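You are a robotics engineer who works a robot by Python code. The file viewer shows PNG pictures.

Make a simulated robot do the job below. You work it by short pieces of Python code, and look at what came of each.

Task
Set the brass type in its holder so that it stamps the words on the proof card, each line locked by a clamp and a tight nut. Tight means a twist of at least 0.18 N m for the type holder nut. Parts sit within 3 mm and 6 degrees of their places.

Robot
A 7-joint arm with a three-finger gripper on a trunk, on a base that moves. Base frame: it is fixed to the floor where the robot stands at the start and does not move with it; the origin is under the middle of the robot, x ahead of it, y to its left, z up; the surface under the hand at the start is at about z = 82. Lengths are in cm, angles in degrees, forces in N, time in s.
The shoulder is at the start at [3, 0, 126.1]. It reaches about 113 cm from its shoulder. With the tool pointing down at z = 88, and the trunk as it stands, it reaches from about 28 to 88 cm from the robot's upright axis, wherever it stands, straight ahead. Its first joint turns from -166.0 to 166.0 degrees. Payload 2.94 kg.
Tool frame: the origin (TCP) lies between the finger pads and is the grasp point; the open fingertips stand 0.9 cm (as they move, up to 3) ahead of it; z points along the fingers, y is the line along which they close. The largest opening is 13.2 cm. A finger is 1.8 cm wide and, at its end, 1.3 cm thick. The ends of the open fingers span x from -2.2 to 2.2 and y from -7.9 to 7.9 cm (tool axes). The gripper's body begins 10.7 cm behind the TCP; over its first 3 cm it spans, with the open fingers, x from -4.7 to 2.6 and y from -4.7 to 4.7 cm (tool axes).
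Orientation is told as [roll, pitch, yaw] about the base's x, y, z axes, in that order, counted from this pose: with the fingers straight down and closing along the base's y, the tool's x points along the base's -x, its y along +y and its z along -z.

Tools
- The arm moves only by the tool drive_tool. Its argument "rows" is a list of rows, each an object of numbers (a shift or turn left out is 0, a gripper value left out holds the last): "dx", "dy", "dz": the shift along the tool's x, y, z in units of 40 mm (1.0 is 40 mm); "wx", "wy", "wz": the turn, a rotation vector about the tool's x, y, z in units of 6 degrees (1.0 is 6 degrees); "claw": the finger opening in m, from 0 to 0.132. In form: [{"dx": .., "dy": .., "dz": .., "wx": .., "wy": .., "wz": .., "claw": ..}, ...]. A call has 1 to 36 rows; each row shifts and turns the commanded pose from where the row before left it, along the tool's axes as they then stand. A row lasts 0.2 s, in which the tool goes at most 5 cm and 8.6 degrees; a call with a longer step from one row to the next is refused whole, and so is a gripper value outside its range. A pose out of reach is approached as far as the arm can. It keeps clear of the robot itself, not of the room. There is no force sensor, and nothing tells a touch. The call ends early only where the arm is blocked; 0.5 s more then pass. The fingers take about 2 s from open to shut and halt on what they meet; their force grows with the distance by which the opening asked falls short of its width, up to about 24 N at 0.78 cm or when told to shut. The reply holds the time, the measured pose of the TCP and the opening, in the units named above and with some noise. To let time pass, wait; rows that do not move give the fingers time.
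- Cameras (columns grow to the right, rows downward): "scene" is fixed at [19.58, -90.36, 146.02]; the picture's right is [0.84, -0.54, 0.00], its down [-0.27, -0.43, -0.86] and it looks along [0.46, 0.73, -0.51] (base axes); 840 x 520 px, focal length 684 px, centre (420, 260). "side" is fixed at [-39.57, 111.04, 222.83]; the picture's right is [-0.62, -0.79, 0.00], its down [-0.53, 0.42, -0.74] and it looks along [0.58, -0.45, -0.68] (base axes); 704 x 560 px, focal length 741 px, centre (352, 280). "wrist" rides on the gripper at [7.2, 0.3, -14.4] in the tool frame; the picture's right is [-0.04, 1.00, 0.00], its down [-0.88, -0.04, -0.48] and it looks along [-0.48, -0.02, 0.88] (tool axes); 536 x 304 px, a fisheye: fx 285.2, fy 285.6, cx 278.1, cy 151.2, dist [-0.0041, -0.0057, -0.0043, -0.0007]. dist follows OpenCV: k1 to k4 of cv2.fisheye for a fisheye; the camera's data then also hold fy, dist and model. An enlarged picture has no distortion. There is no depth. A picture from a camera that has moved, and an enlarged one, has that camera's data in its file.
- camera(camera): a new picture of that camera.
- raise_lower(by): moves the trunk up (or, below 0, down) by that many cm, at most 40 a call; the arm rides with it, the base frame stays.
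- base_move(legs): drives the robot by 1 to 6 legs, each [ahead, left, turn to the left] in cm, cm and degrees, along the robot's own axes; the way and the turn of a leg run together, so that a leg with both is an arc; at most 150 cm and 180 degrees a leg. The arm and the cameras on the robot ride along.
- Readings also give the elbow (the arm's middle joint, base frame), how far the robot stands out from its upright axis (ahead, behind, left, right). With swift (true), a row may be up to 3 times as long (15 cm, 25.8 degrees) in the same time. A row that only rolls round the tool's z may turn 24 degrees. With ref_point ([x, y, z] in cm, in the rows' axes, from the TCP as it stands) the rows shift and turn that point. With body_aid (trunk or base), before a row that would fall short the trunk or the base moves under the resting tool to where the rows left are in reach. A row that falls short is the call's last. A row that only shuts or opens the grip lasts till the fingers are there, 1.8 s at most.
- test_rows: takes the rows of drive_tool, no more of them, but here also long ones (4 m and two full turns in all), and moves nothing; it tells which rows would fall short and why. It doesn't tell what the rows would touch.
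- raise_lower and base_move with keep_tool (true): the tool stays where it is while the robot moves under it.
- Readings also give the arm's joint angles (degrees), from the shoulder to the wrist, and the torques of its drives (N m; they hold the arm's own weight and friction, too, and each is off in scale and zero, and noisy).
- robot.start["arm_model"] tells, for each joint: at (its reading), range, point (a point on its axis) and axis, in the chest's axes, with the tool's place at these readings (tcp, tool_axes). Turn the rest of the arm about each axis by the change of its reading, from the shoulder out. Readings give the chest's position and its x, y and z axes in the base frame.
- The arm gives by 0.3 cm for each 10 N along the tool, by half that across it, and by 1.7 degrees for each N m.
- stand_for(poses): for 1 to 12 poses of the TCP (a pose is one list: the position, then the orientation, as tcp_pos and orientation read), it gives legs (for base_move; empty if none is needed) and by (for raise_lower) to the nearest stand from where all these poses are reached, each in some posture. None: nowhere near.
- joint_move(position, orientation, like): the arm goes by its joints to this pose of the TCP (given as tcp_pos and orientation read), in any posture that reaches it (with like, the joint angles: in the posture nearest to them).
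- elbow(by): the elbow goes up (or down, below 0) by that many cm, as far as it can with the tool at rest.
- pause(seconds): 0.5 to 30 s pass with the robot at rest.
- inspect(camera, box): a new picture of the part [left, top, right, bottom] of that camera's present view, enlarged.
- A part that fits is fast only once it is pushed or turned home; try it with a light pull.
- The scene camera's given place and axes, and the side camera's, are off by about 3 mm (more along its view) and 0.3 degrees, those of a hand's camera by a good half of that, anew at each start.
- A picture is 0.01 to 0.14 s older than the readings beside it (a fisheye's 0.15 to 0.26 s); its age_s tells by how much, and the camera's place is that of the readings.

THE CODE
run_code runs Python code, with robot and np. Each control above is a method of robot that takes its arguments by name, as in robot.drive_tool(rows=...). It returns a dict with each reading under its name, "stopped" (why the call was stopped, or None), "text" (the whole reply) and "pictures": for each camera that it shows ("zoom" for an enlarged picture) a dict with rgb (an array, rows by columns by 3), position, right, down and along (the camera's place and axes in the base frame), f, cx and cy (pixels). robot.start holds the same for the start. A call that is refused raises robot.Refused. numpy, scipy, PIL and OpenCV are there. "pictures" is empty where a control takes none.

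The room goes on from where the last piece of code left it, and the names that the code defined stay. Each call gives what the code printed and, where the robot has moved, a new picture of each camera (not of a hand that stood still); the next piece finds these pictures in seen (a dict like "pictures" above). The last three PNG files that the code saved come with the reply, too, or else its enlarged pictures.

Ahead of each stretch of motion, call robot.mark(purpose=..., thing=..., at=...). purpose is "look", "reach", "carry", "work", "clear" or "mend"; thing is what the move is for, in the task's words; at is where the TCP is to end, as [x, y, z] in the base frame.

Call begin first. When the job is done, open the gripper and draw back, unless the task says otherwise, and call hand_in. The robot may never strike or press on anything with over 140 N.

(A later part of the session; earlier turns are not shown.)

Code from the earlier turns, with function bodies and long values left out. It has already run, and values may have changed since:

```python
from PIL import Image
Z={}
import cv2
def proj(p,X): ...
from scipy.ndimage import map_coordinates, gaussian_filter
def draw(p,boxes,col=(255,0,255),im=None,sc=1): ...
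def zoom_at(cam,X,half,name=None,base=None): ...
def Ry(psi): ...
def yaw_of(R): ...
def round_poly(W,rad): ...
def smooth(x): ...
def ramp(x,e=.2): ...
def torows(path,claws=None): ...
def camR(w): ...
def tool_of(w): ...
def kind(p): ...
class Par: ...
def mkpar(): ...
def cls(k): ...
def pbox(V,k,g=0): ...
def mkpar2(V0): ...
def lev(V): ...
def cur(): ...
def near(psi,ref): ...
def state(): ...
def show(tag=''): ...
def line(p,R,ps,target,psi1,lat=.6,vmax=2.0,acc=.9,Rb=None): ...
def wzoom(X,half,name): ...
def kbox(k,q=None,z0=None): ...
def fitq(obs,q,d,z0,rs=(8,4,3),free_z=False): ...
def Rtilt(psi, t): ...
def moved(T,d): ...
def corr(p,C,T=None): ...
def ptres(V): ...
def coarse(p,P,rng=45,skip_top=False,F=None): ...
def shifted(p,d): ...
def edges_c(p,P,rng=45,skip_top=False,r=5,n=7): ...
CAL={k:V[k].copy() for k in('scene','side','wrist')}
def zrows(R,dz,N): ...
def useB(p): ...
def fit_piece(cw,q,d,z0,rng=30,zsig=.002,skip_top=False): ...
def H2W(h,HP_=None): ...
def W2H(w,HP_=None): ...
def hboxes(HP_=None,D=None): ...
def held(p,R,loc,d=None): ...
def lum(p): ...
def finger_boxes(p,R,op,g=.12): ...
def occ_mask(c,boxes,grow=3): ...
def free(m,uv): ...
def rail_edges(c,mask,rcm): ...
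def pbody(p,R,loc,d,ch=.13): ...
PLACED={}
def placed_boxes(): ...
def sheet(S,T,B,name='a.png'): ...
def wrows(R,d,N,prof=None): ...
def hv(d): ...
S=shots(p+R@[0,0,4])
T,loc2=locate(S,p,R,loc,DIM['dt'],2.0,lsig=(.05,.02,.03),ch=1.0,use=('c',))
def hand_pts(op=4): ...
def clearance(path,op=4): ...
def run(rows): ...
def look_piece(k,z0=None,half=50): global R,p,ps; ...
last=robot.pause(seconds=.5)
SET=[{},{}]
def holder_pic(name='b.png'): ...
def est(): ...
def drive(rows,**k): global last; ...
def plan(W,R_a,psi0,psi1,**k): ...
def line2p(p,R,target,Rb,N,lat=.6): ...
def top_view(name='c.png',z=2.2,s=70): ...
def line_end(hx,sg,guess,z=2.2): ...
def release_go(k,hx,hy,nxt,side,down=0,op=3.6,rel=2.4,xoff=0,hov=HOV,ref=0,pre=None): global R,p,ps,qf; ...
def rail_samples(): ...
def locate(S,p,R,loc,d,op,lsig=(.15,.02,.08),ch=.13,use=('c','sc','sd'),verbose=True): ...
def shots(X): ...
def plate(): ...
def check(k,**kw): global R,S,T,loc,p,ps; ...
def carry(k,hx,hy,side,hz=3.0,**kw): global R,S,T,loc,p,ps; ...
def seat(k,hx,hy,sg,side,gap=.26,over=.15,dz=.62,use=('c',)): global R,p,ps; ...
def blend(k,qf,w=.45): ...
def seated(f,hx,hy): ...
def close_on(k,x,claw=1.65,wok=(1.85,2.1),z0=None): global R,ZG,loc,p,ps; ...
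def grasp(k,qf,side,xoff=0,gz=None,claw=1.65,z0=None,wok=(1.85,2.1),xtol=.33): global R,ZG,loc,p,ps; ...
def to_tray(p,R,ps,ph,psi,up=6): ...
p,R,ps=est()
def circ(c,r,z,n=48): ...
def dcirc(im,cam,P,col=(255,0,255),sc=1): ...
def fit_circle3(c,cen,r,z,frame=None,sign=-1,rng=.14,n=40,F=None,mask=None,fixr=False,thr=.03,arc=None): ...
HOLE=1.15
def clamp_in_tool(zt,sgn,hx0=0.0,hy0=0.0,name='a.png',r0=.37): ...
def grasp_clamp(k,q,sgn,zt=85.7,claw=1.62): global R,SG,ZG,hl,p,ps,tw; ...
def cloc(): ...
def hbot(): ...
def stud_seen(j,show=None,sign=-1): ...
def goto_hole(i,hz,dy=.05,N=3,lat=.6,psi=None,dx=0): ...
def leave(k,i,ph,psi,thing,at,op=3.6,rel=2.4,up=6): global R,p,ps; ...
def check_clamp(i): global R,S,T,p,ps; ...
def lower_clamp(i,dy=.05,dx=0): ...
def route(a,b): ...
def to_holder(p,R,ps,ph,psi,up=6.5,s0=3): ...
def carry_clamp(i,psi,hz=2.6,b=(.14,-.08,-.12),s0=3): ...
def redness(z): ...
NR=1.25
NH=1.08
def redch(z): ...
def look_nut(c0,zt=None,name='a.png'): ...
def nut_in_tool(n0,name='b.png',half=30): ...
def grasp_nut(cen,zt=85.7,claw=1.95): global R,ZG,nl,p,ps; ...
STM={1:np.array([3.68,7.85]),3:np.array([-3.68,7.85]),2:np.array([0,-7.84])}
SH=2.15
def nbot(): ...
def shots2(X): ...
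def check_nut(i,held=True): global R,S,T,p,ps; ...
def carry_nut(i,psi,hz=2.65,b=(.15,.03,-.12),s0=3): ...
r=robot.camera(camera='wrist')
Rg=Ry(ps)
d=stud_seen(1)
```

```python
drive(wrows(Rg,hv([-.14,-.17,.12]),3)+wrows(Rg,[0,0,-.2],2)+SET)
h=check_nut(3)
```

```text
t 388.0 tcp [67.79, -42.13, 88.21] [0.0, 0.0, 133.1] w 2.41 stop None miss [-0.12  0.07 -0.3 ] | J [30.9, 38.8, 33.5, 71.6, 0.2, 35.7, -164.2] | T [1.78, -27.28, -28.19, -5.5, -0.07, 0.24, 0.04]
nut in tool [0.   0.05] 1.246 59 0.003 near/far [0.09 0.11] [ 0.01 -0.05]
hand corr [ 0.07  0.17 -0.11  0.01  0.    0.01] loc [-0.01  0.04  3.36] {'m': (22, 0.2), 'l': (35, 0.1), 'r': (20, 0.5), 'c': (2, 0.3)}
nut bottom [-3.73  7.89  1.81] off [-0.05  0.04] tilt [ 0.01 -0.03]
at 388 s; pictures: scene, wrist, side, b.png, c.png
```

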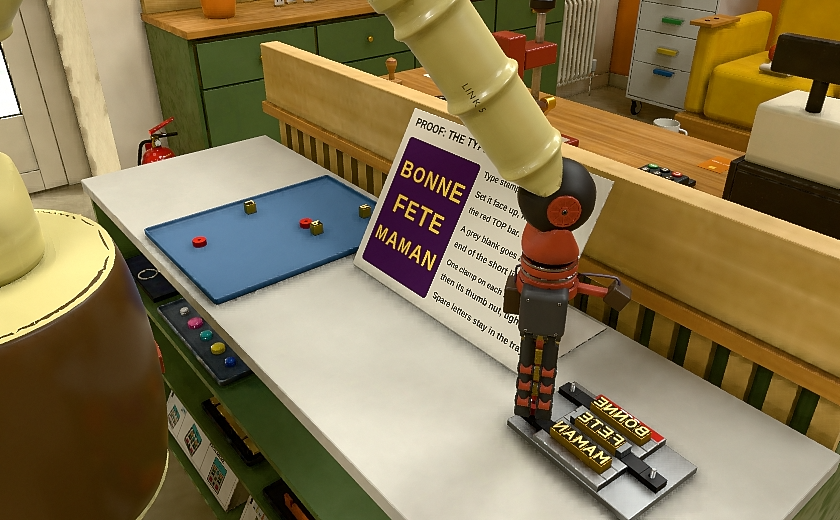

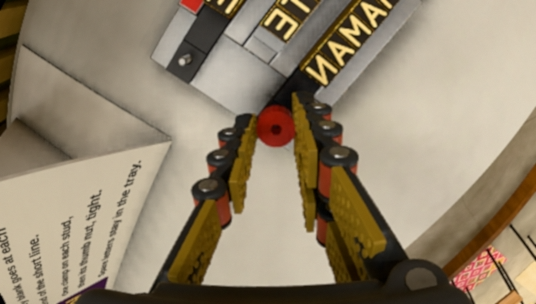

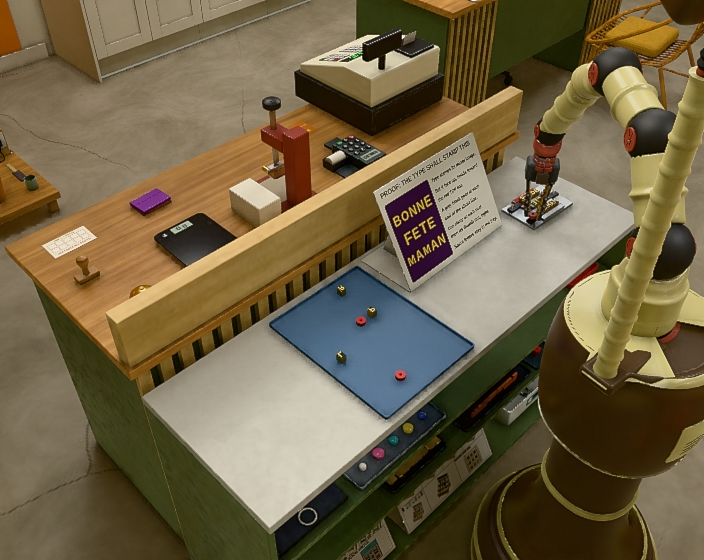

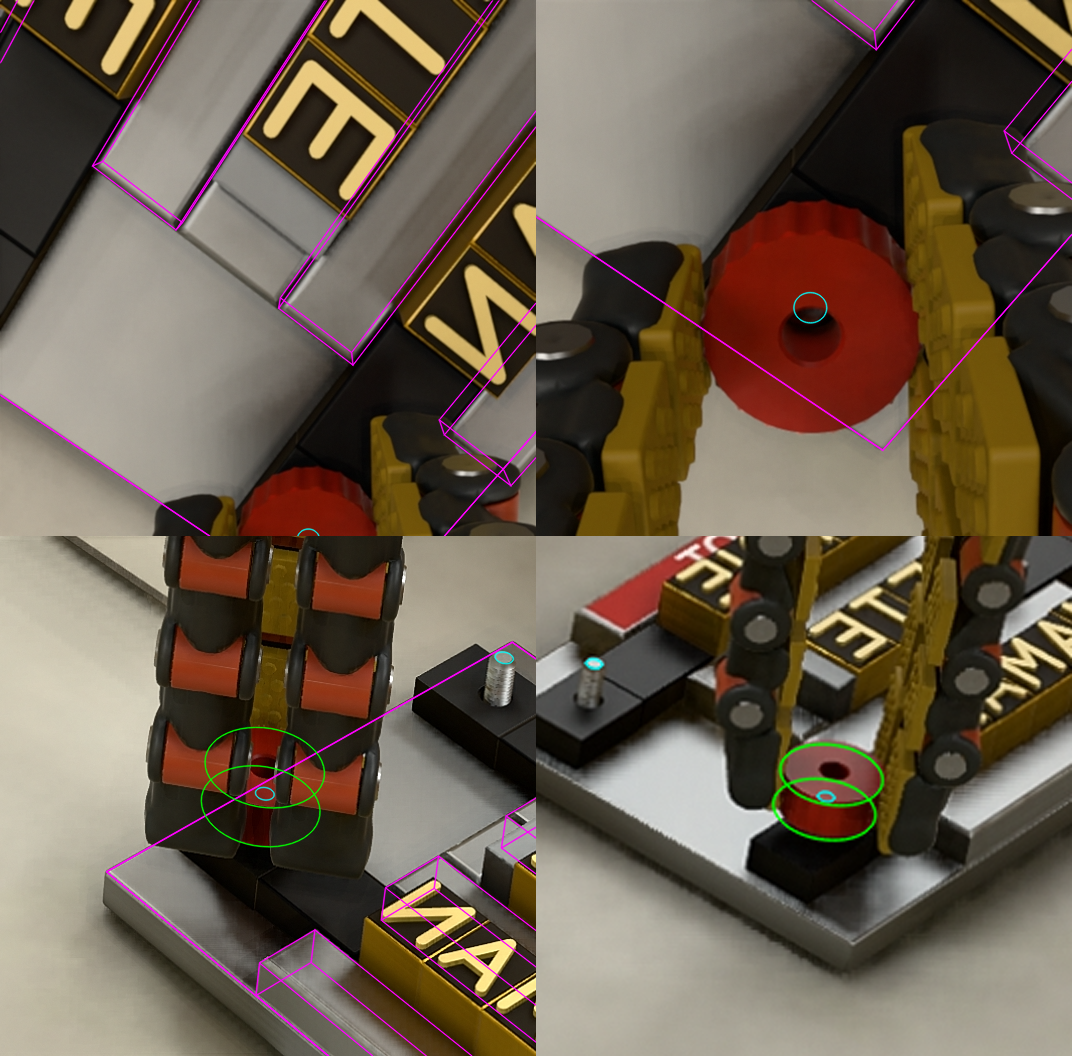

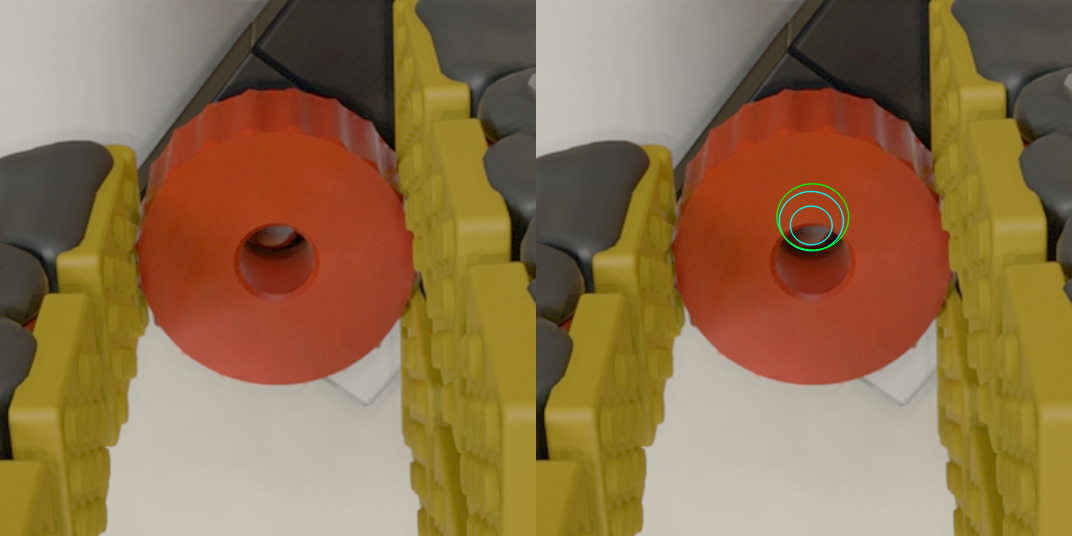

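```python
def roll(deg,mx=23.9):
    a=abs(deg); n=int(np.ceil(a/mx+1)) if a>40 else max(2,int(np.ceil(a/10))); w=np.ones(n)
    if n>3: w[0]=w[-1]=.5
    return [{'wz':float(np.sign(deg)*a*k/w.sum()/6)} for k in w]
robot.mark(purpose='work',thing='thumb nut',at=[float(v) for v in H2W([*STM[3],1.0])+[0,0,3.45]])
drive([{'dz':.1/4}]+roll(324)+SET); print(last['text'].split('elbow')[1][:120])
h=check_nut(3)
```

```text
t 391.8 tcp [67.67, -42.15, 88.09] [-0.2, 0.1, 169.6] w 2.41 stop None miss [-0.12 -0.02 -0.02] | J [31.0, 39.1, 33.3, 71.8, 0.4, 35.6, 159.1] | T [2.58, -27.73, -28.74, -6.22, -0.21, -0.04, 0.02]
: [43.31, -27.96, 146.35]
joints allow a turn about the tool's z of: [10.0, -330.0]
trunk travel left (down, up): [-32.5
nut in tool [0.   0.05] 1.246 56 0.002 near/far [0.09 0.1 ] [ 0.   -0.05]
hand corr [ 0.19  0.16 -0.1   0.01 -0.01  0.02] loc [-0.01  0.04  3.36] {'m': (20, 1.1), 'l': (19, 0.4), 'r': (27, 0.3), 'c': (9, 0.4)}
nut bottom [-3.71  7.84  1.68] off [-0.03 -0.01] tilt [0.14 0.12]
at 392 s; pictures: scene, wrist, side, b.png, c.png
```

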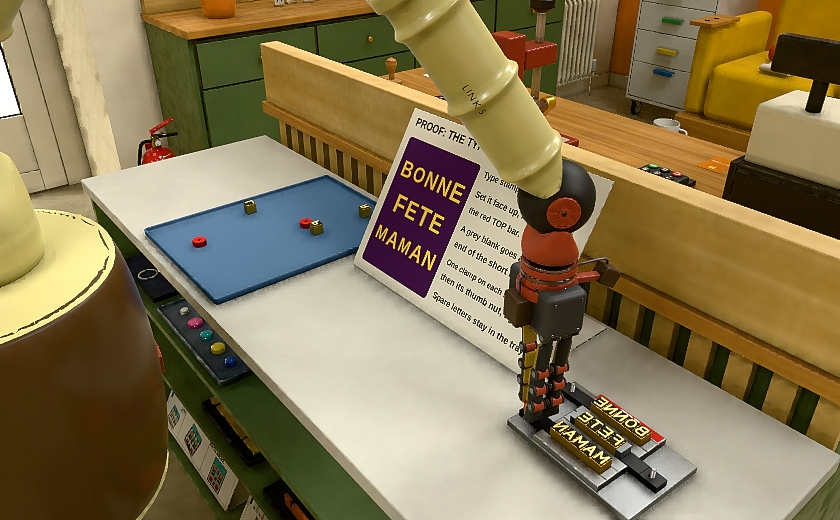

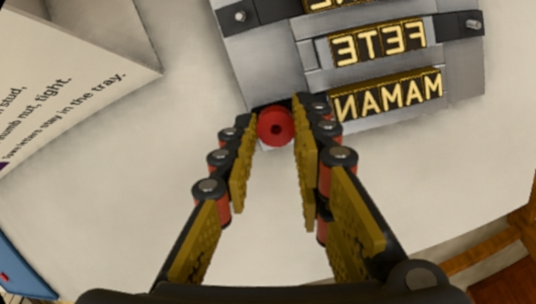

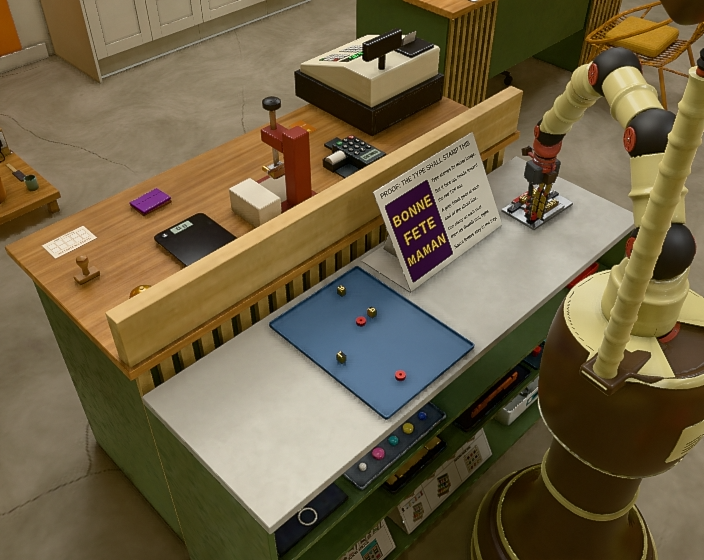

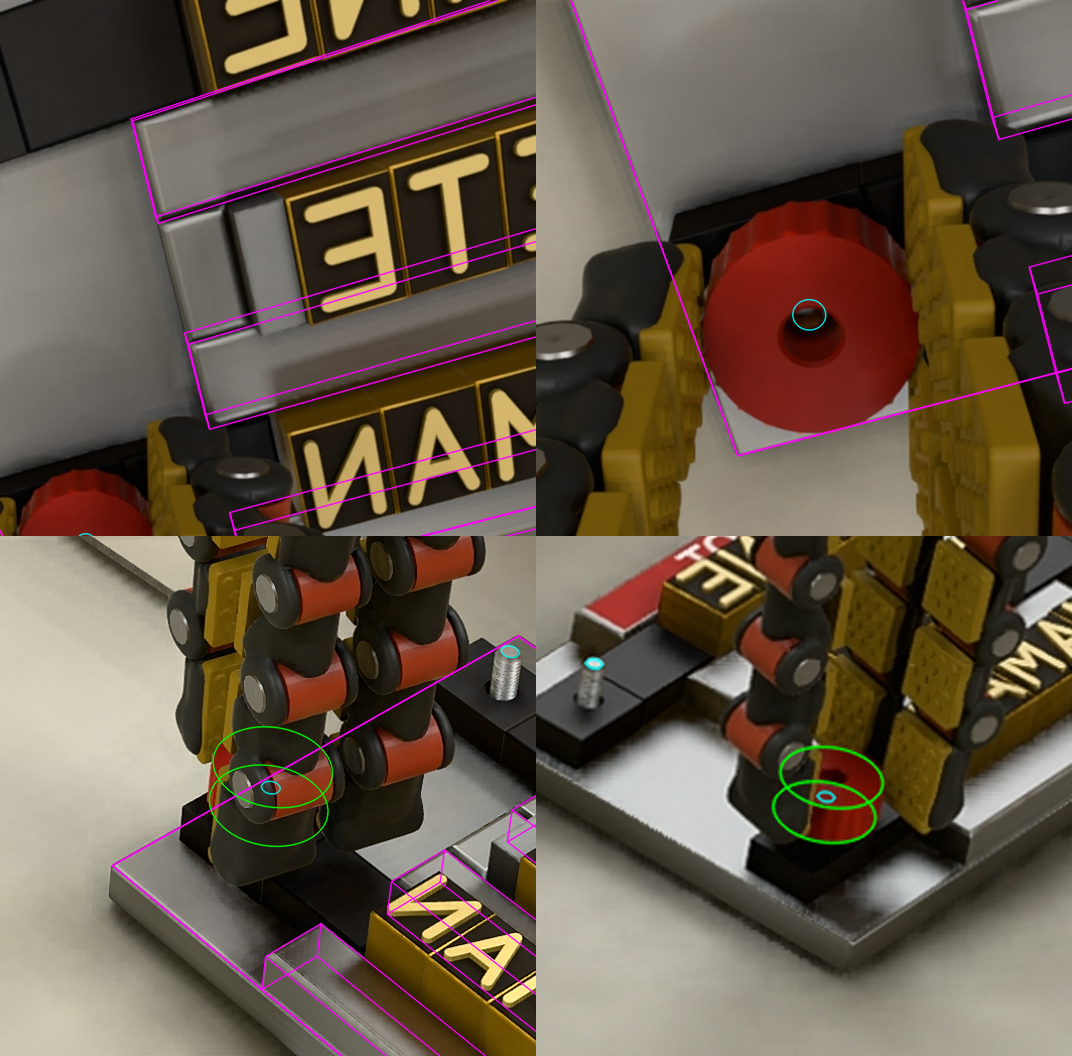

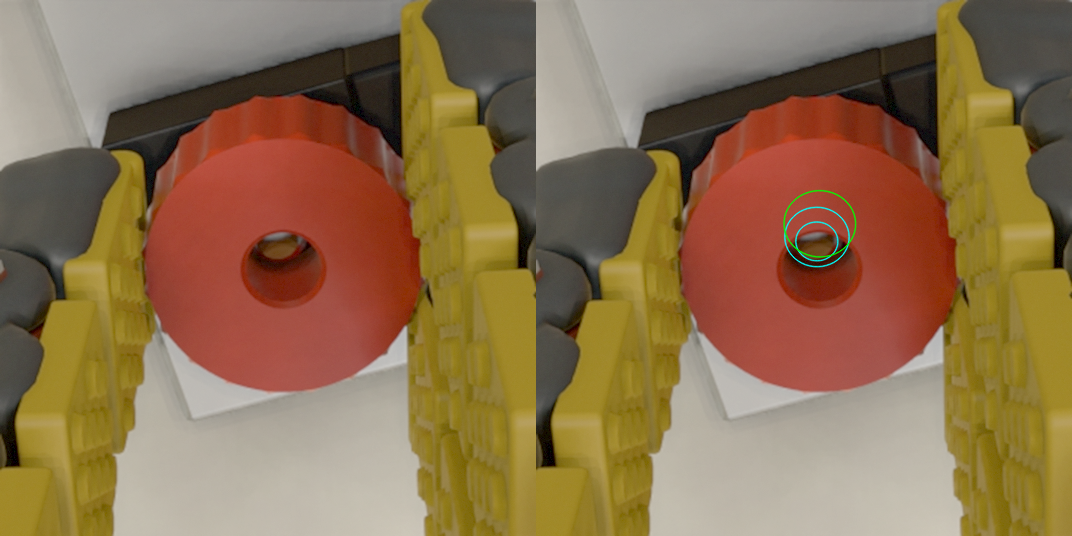

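```python
z0=h[2]
drive([{'dz':.1/4},{'dz':.15/4},{'dz':.05/4}]+SET); h=check_nut(3); print(h[2]-z0)
```

```text
t 392.9 tcp [67.65, -42.15, 87.75] [-0.3, 0.1, 169.5] w 2.41 stop None miss [-0.02 -0.   -0.04] | J [31.0, 39.3, 33.3, 71.6, 0.6, 35.5, 159.0] | T [2.96, -27.05, -28.23, -6.06, -0.37, 0.0, 0.01]
nut in tool [0.03 0.06] 1.243 57 0.003 near/far [0.09 0.07] [ 0.04 -0.05]
hand corr [ 0.17  0.13 -0.1   0.01 -0.    0.01] loc [-0.01  0.04  3.36] {'m': (21, 0.7), 'l': (21, 0.5), 'r': (27, 0.4), 'c': (9, 1.1)}
nut bottom [-3.69  7.89  1.43] off [-0.01  0.04] tilt [0.14 0.17]
-0.24933718819109174
at 393 s; pictures: scene, wrist, side, b.png, c.png
```

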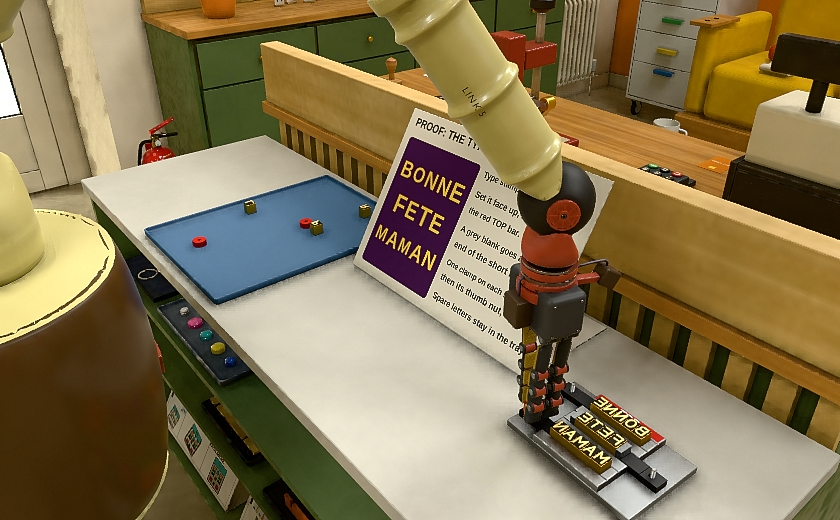

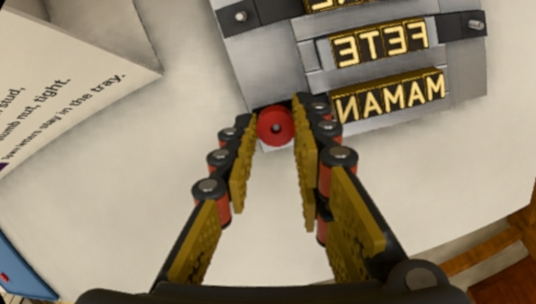

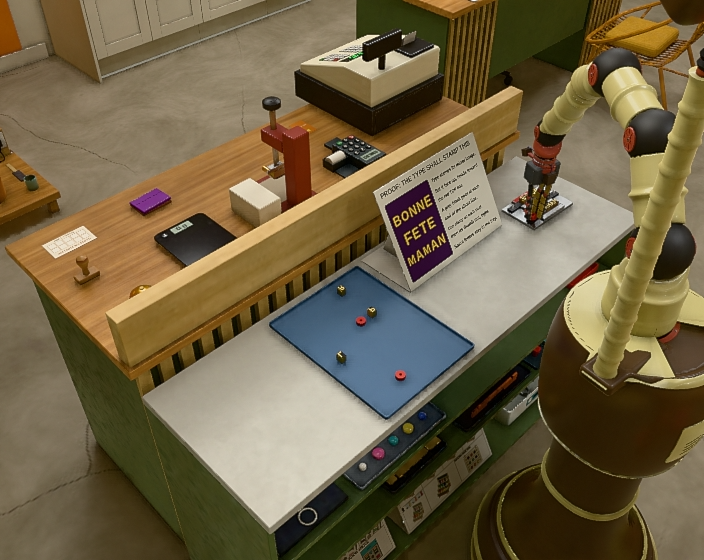

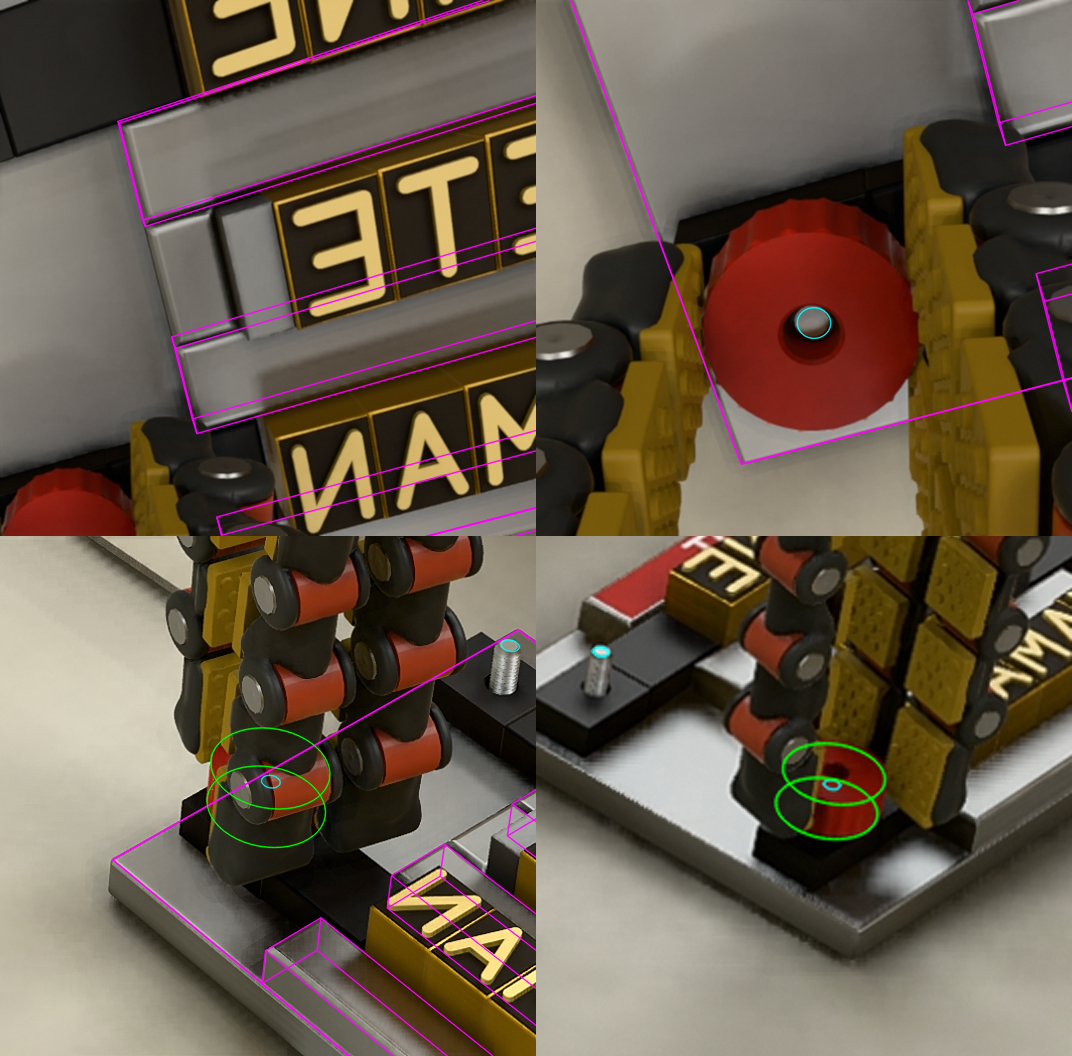

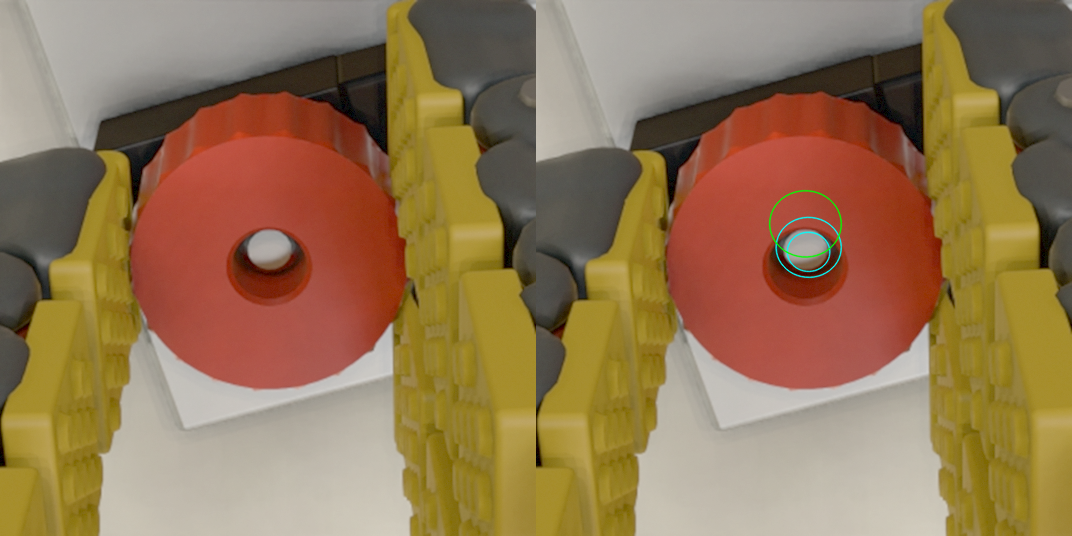

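```python
z0=h[2]
drive([{'dz':.1/4},{'dz':.13/4},{'dz':.05/4}]+SET); h=check_nut(3); print(h[2]-z0)
```

```text
t 394.0 tcp [67.65, -42.15, 87.74] [-0.3, 0.0, 169.5] w 2.41 stop None miss [-0.   -0.    0.27] | J [31.0, 39.8, 33.1, 71.2, 0.5, 35.9, 159.1] | T [2.34, -23.41, -25.91, -6.27, -0.42, -1.41, 0.11]
nut in tool [0.03 0.05] 1.243 57 0.003 near/far [0.09 0.07] [ 0.03 -0.05]
hand corr [ 0.19  0.13 -0.08  0.01 -0.    0.01] loc [-0.01  0.04  3.36] {'m': (20, 0.7), 'l': (19, 0.6), 'r': (26, 0.3), 'c': (9, 1.1)}
nut bottom [-3.69  7.89  1.44] off [-0.01  0.04] tilt [0.03 0.18]
0.01180113273518657
at 394 s; pictures: scene, wrist, side, b.png, c.png
```

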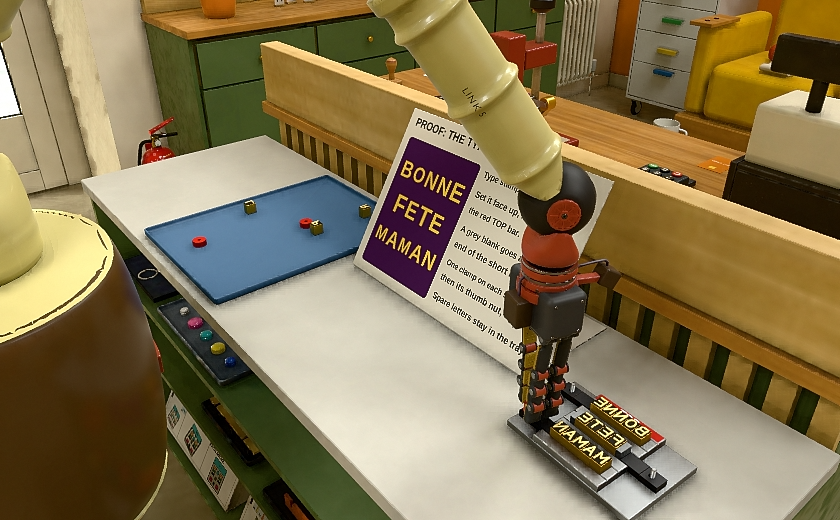

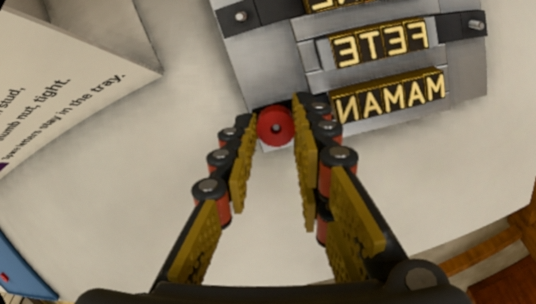

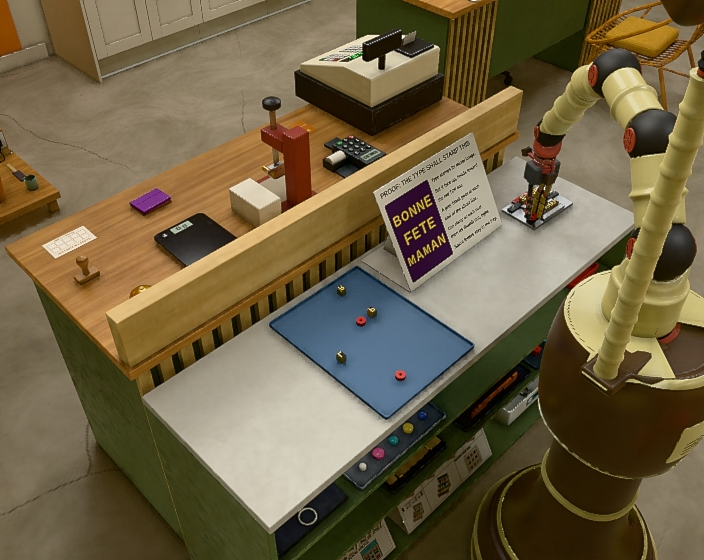

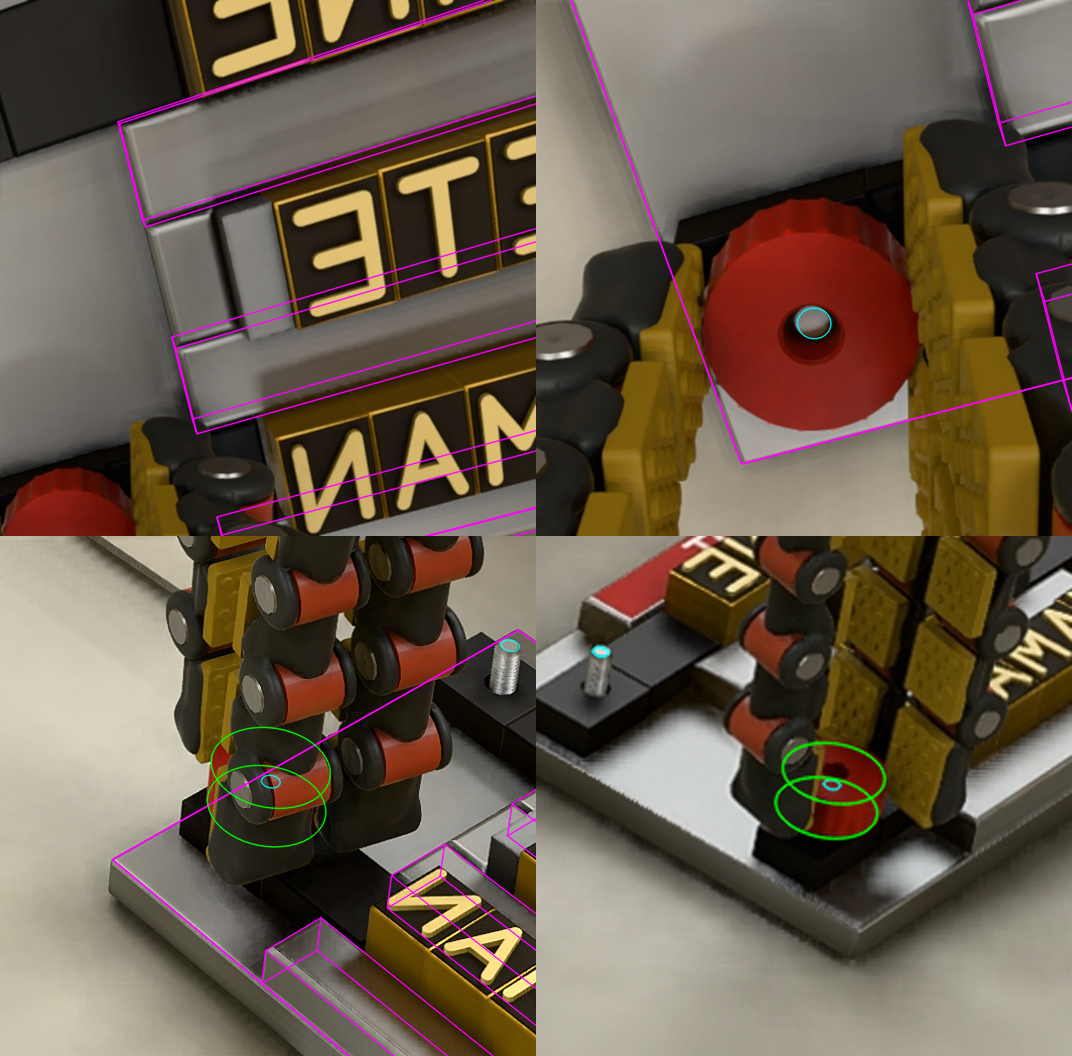

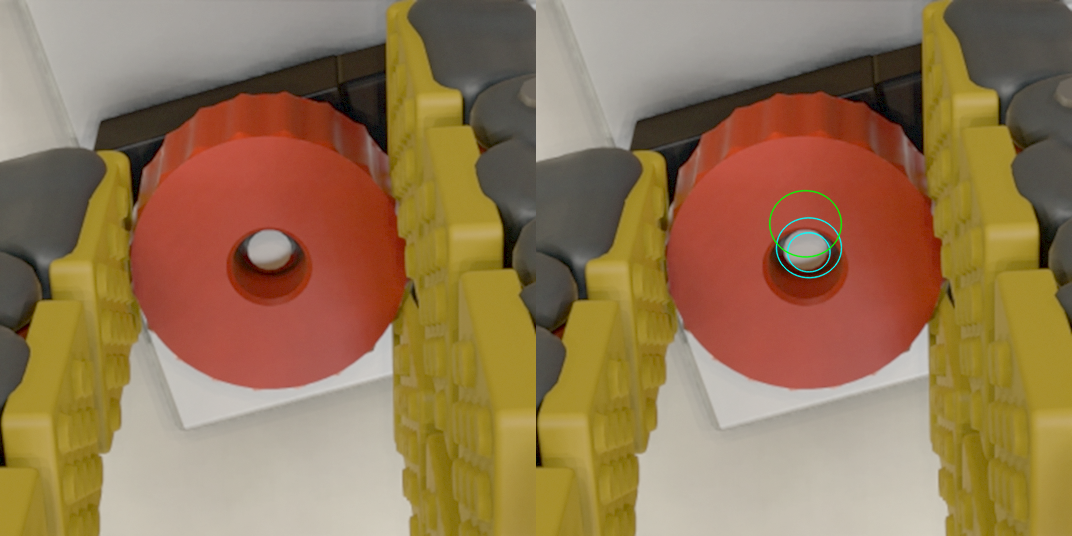

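```python
def nut_state(i,name='c.png'):
    """nut's top height over the plate, from the wrist picture and the stud's known place"""
    global p,R,ps,T,S
    p,R,ps=est(); S=shots2(p+R@[0,0,3.5]); T,_=locate(S,p,R,nbot(),[2.6,2.6,NH],last['gripper_width'],lsig=(.01,.01,.01),use=(),verbose=False)
    z=wzoom(p+R@nl,22,'t'); c=corr(z,CAL,(np.zeros(3),np.diag([1.,-1,-1]))); F=redch(z); zt=-nl[2]
    b=fit_circle3(c,[nl[0],-nl[1]],NR,zt,sign=-1,rng=.3,F=F,fixr=True,arc=(120,240))
    cen,r,n,e=fit_circle3(c,b[0],NR,zt,sign=-1,rng=.07,F=F,n=72)
    G=gaussian_filter(np.asarray(z['rgb']).astype(float)[...,2]/100,1.0)
    best=min((fit_circle3(c,cen+[dx,0],.195,zt,sign=-1,rng=.06,F=G,thr=.02) for dx in(.16,.08,0,-.08)),key=lambda o:abs(o[1]-.195)+4*o[3]+.002*(40-o[2]))
    tn=(c['position'][0]-cen[0])/(c['position'][2]-zt); dep=(best[0][0]-cen[0])/tn
    hb=W2H(T[0]+T[1]@[0,0,2.96])
    print('nut in tool %.3f %.3f r %.3f | stud below nut top %.3f (r %.3f n %d e %.3f dy %.3f) | tips'%(cen[0],-cen[1],r,dep,best[1],best[2],best[3],best[0][1]-cen[1]),hb,'off',hb[:2]-STM[i])
    im=np.clip(255*(np.array(z['rgb'])/255.)**.6,0,255).astype('uint8'); dcirc(im,c,circ(cen,r,zt),(0,255,255)); dcirc(im,c,circ(best[0],best[1],zt),(0,255,0))
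    a=zoom_at('scene',H2W([*STM[i],1.6]),24); b=zoom_at('side',H2W([*STM[i],1.6]),30)
    Image.fromarray(np.hstack([im[8:528],np.array(a['rgb'])[:,160:680],cv2.resize(np.array(b['rgb'])[170:390,242:462],(520,520),interpolation=cv2.INTER_CUBIC)])).save(name)
    return dep
dep=nut_state(3,'a.png')
drive([{'claw':.0305}]+roll(-326)+[{}]); dep=nut_state(3,'b.png')
```

```text
nut in tool 0.029 0.055 r 1.243 | stud below nut top 0.379 (r 0.192 n 40 e 0.002 dy -0.010) | tips [-3.66  7.93  1.85] off [0.02 0.08]
t 398.2 tcp [67.76, -42.31, 87.41] [-0.1, -0.1, 135.5] w 3.08 stop None miss [ 0.11 -0.16 -0.33] | J [30.9, 39.7, 33.5, 71.2, 0.2, 35.4, -166.6] | T [1.25, -27.91, -29.26, -7.38, 0.22, -0.28, 0.19]
nut in tool -0.077 -0.038 r 1.271 | stud below nut top 0.384 (r 0.197 n 40 e 0.002 dy -0.014) | tips [-3.77  7.89  1.54] off [-0.09  0.04]
at 398 s; pictures: scene, wrist, side, a.png, b.png
```

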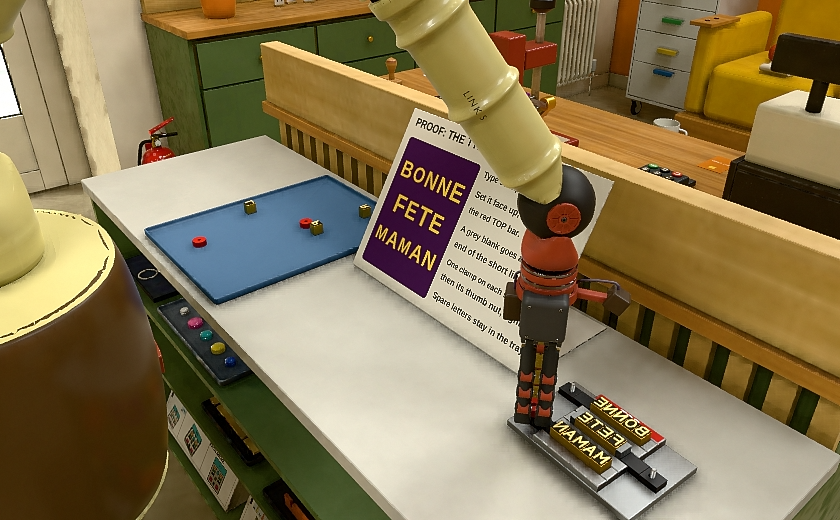

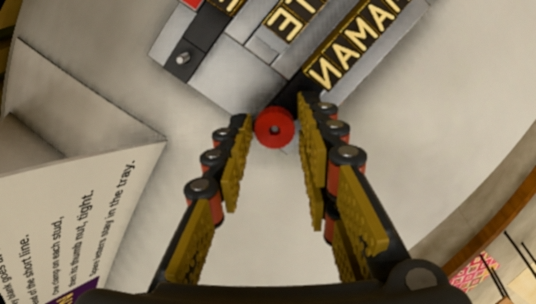

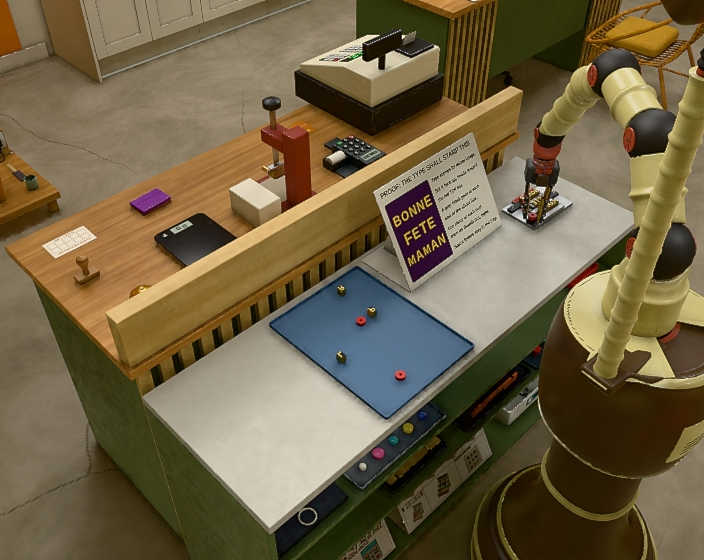

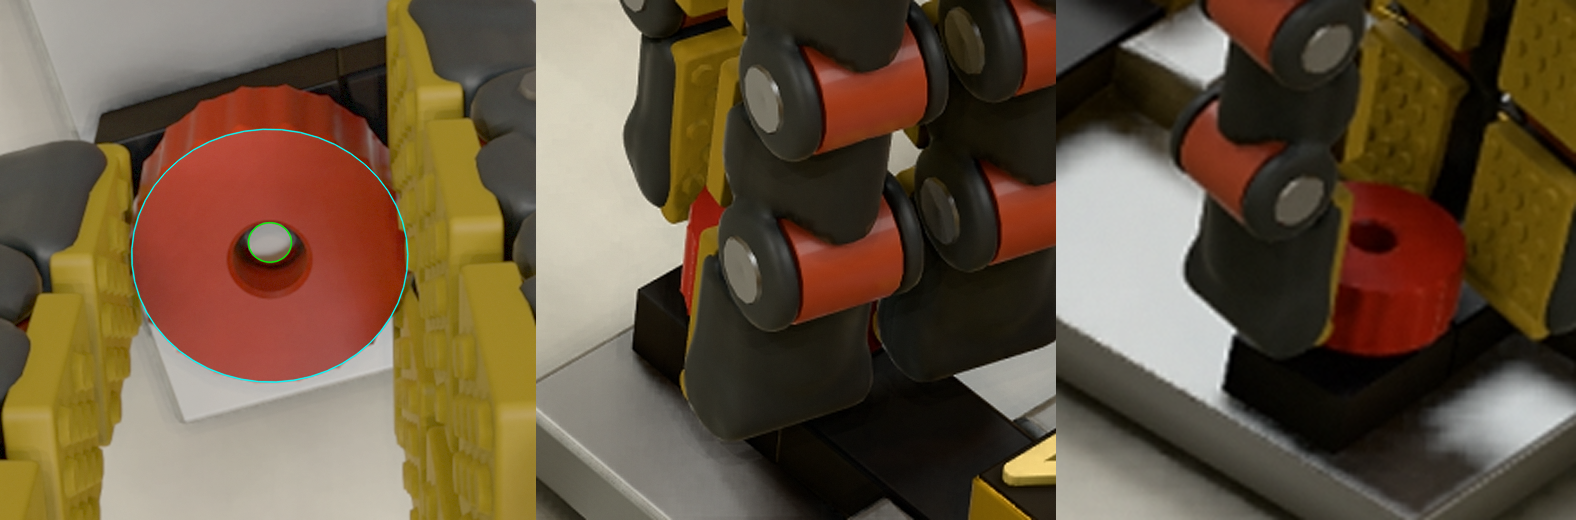

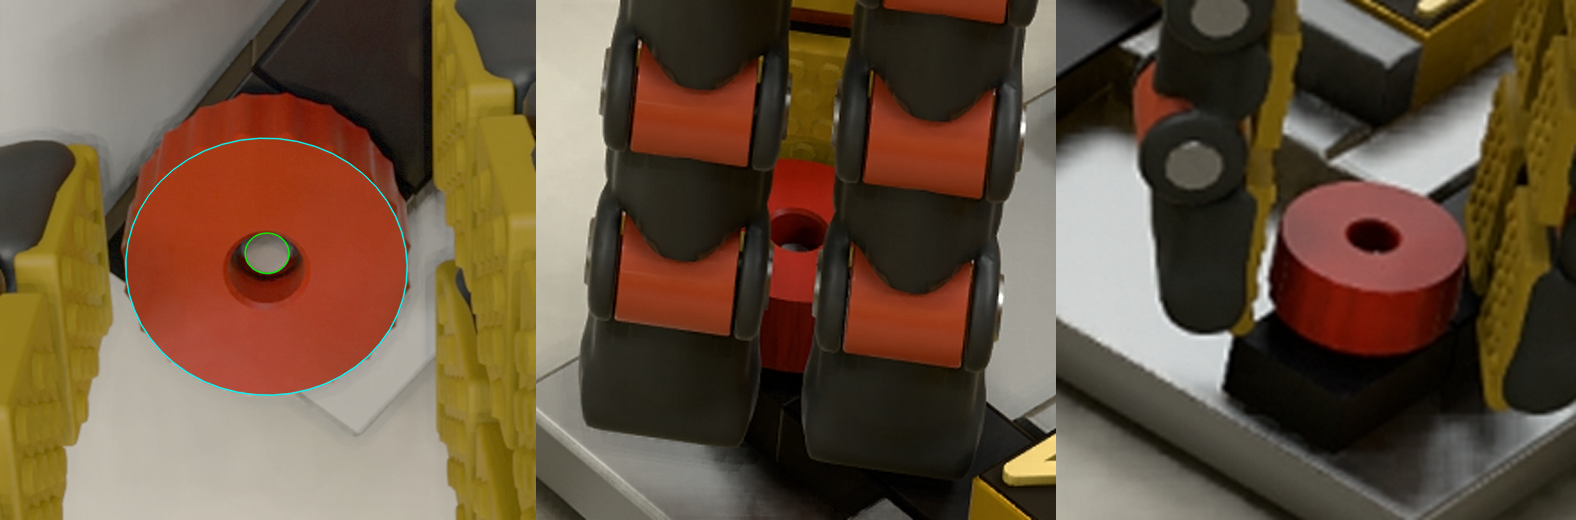

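```python
nl[2]-=.3
drive([{'claw':.0195}]+roll(328)+SET); dep=nut_state(3,'a.png')
```

```text
t 402.5 tcp [67.77, -42.3, 87.39] [0.0, 0.2, 166.9] w 2.45 stop None miss [ 0.01  0.01 -0.02] | J [31.0, 39.5, 33.5, 71.6, 0.5, 34.9, 161.7] | T [2.15, -28.34, -29.53, -6.58, -0.24, 0.87, 0.16]
nut in tool -0.009 -0.013 r 1.246 | stud below nut top 0.301 (r 0.195 n 40 e 0.002 dy -0.007) | tips [-3.62  7.92  1.36] off [0.06 0.07]
at 403 s; pictures: scene, wrist, side, a.png
```

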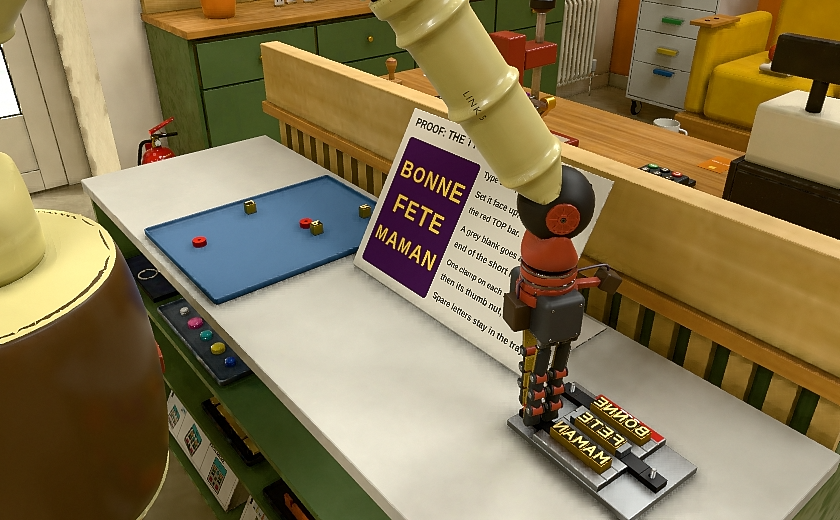

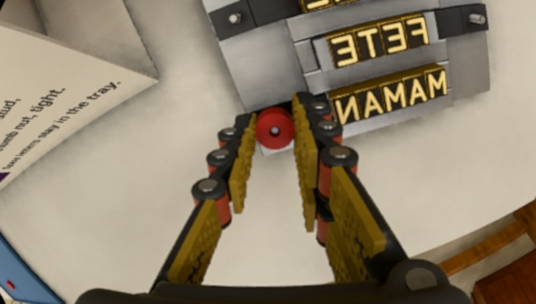

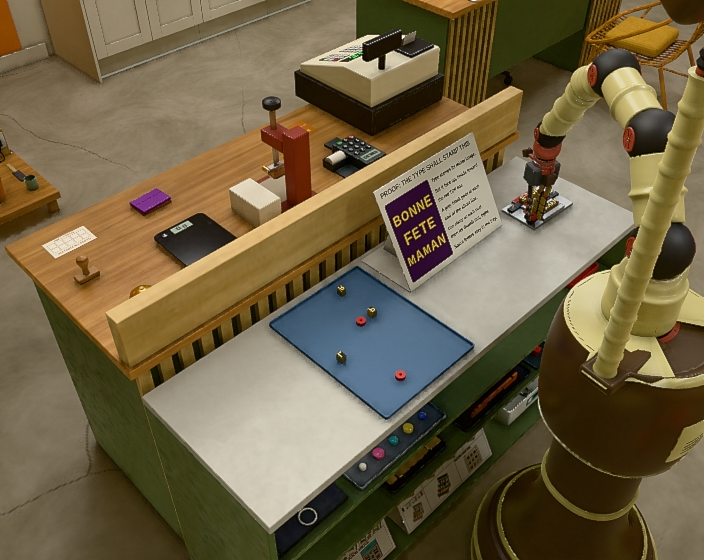

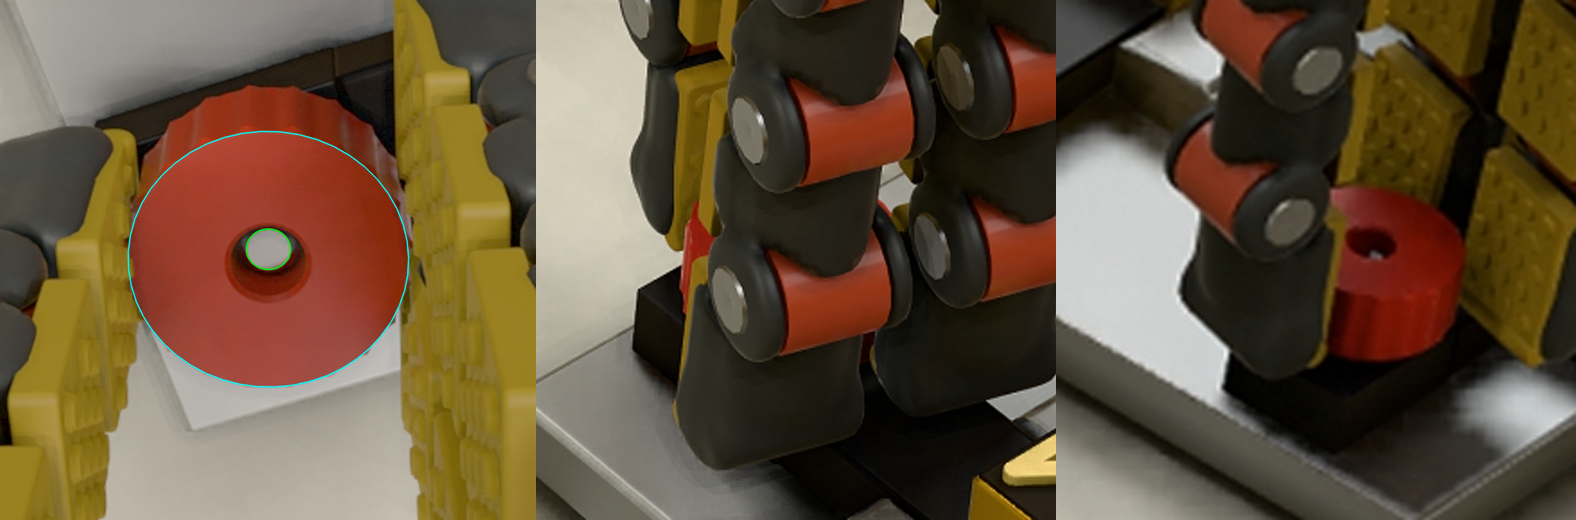

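```python
def J7(): return last['joint angles'][6]
def cycle(deg=328,claw=1.95,op=3.05,lo=-166.5,pre=None):
    back=J7()-lo
    drive([{'claw':op/100}]+(pre or [])+roll(-back)+[{'claw':claw/100}]+roll(deg)+SET)
HIST=[dep]
for k in range(3):
    cycle(); nl[2]+=.085; dep=nut_state(3,'abc'[k]+'.png'); HIST.append(dep)
    if HIST[-2]-dep<.055 or last['joint torques'][6]>.3 or last['stopped']: break
print(HIST)
```

```text
t 411.1 tcp [67.85, -42.29, 87.29] [-0.2, 0.0, 167.2] w 2.38 stop None miss [ 0.08  0.01 -0.1 ] | J [30.9, 39.8, 33.3, 71.4, 0.4, 35.2, 161.5] | T [2.39, -29.41, -30.54, -6.91, -0.44, 0.37, 0.11]
nut in tool -0.075 0.030 r 1.250 | stud below nut top 0.206 (r 0.198 n 40 e 0.002 dy -0.008) | tips [-3.6   7.91  1.35] off [0.08 0.06]
t 419.5 tcp [67.81, -42.26, 87.32] [-0.4, -0.1, 167.3] w 2.42 stop None miss [-0.04  0.03  0.03] | J [31.0, 39.9, 33.1, 71.4, 0.7, 35.4, 161.1] | T [2.46, -28.83, -33.14, -8.63, -0.24, -0.37, 0.11]
nut in tool -0.012 0.066 r 1.248 | stud below nut top 0.118 (r 0.199 n 40 e 0.002 dy -0.004) | tips [-3.64  7.96  1.38] off [0.04 0.11]
t 427.9 tcp [67.81, -42.11, 87.32] [-0.4, -0.1, 166.9] w 2.42 stop None miss [0.   0.15 0.  ] | J [31.1, 39.9, 33.2, 71.3, 0.7, 35.4, 161.5] | T [4.19, -29.93, -32.69, -8.32, -1.23, -0.81, 0.27]
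nut in tool 0.006 0.051 r 1.247 | stud below nut top 0.024 (r 0.200 n 40 e 0.002 dy -0.001) | tips [-3.65  7.95  1.39] off [0.03 0.1 ]
[np.float64(0.3006012282475542), np.float64(0.20607128785068002), np.float64(0.11821741197154523), np.float64(0.023565024338283128)]
at 428 s; pictures: scene, wrist, side, a.png, b.png, c.png
```

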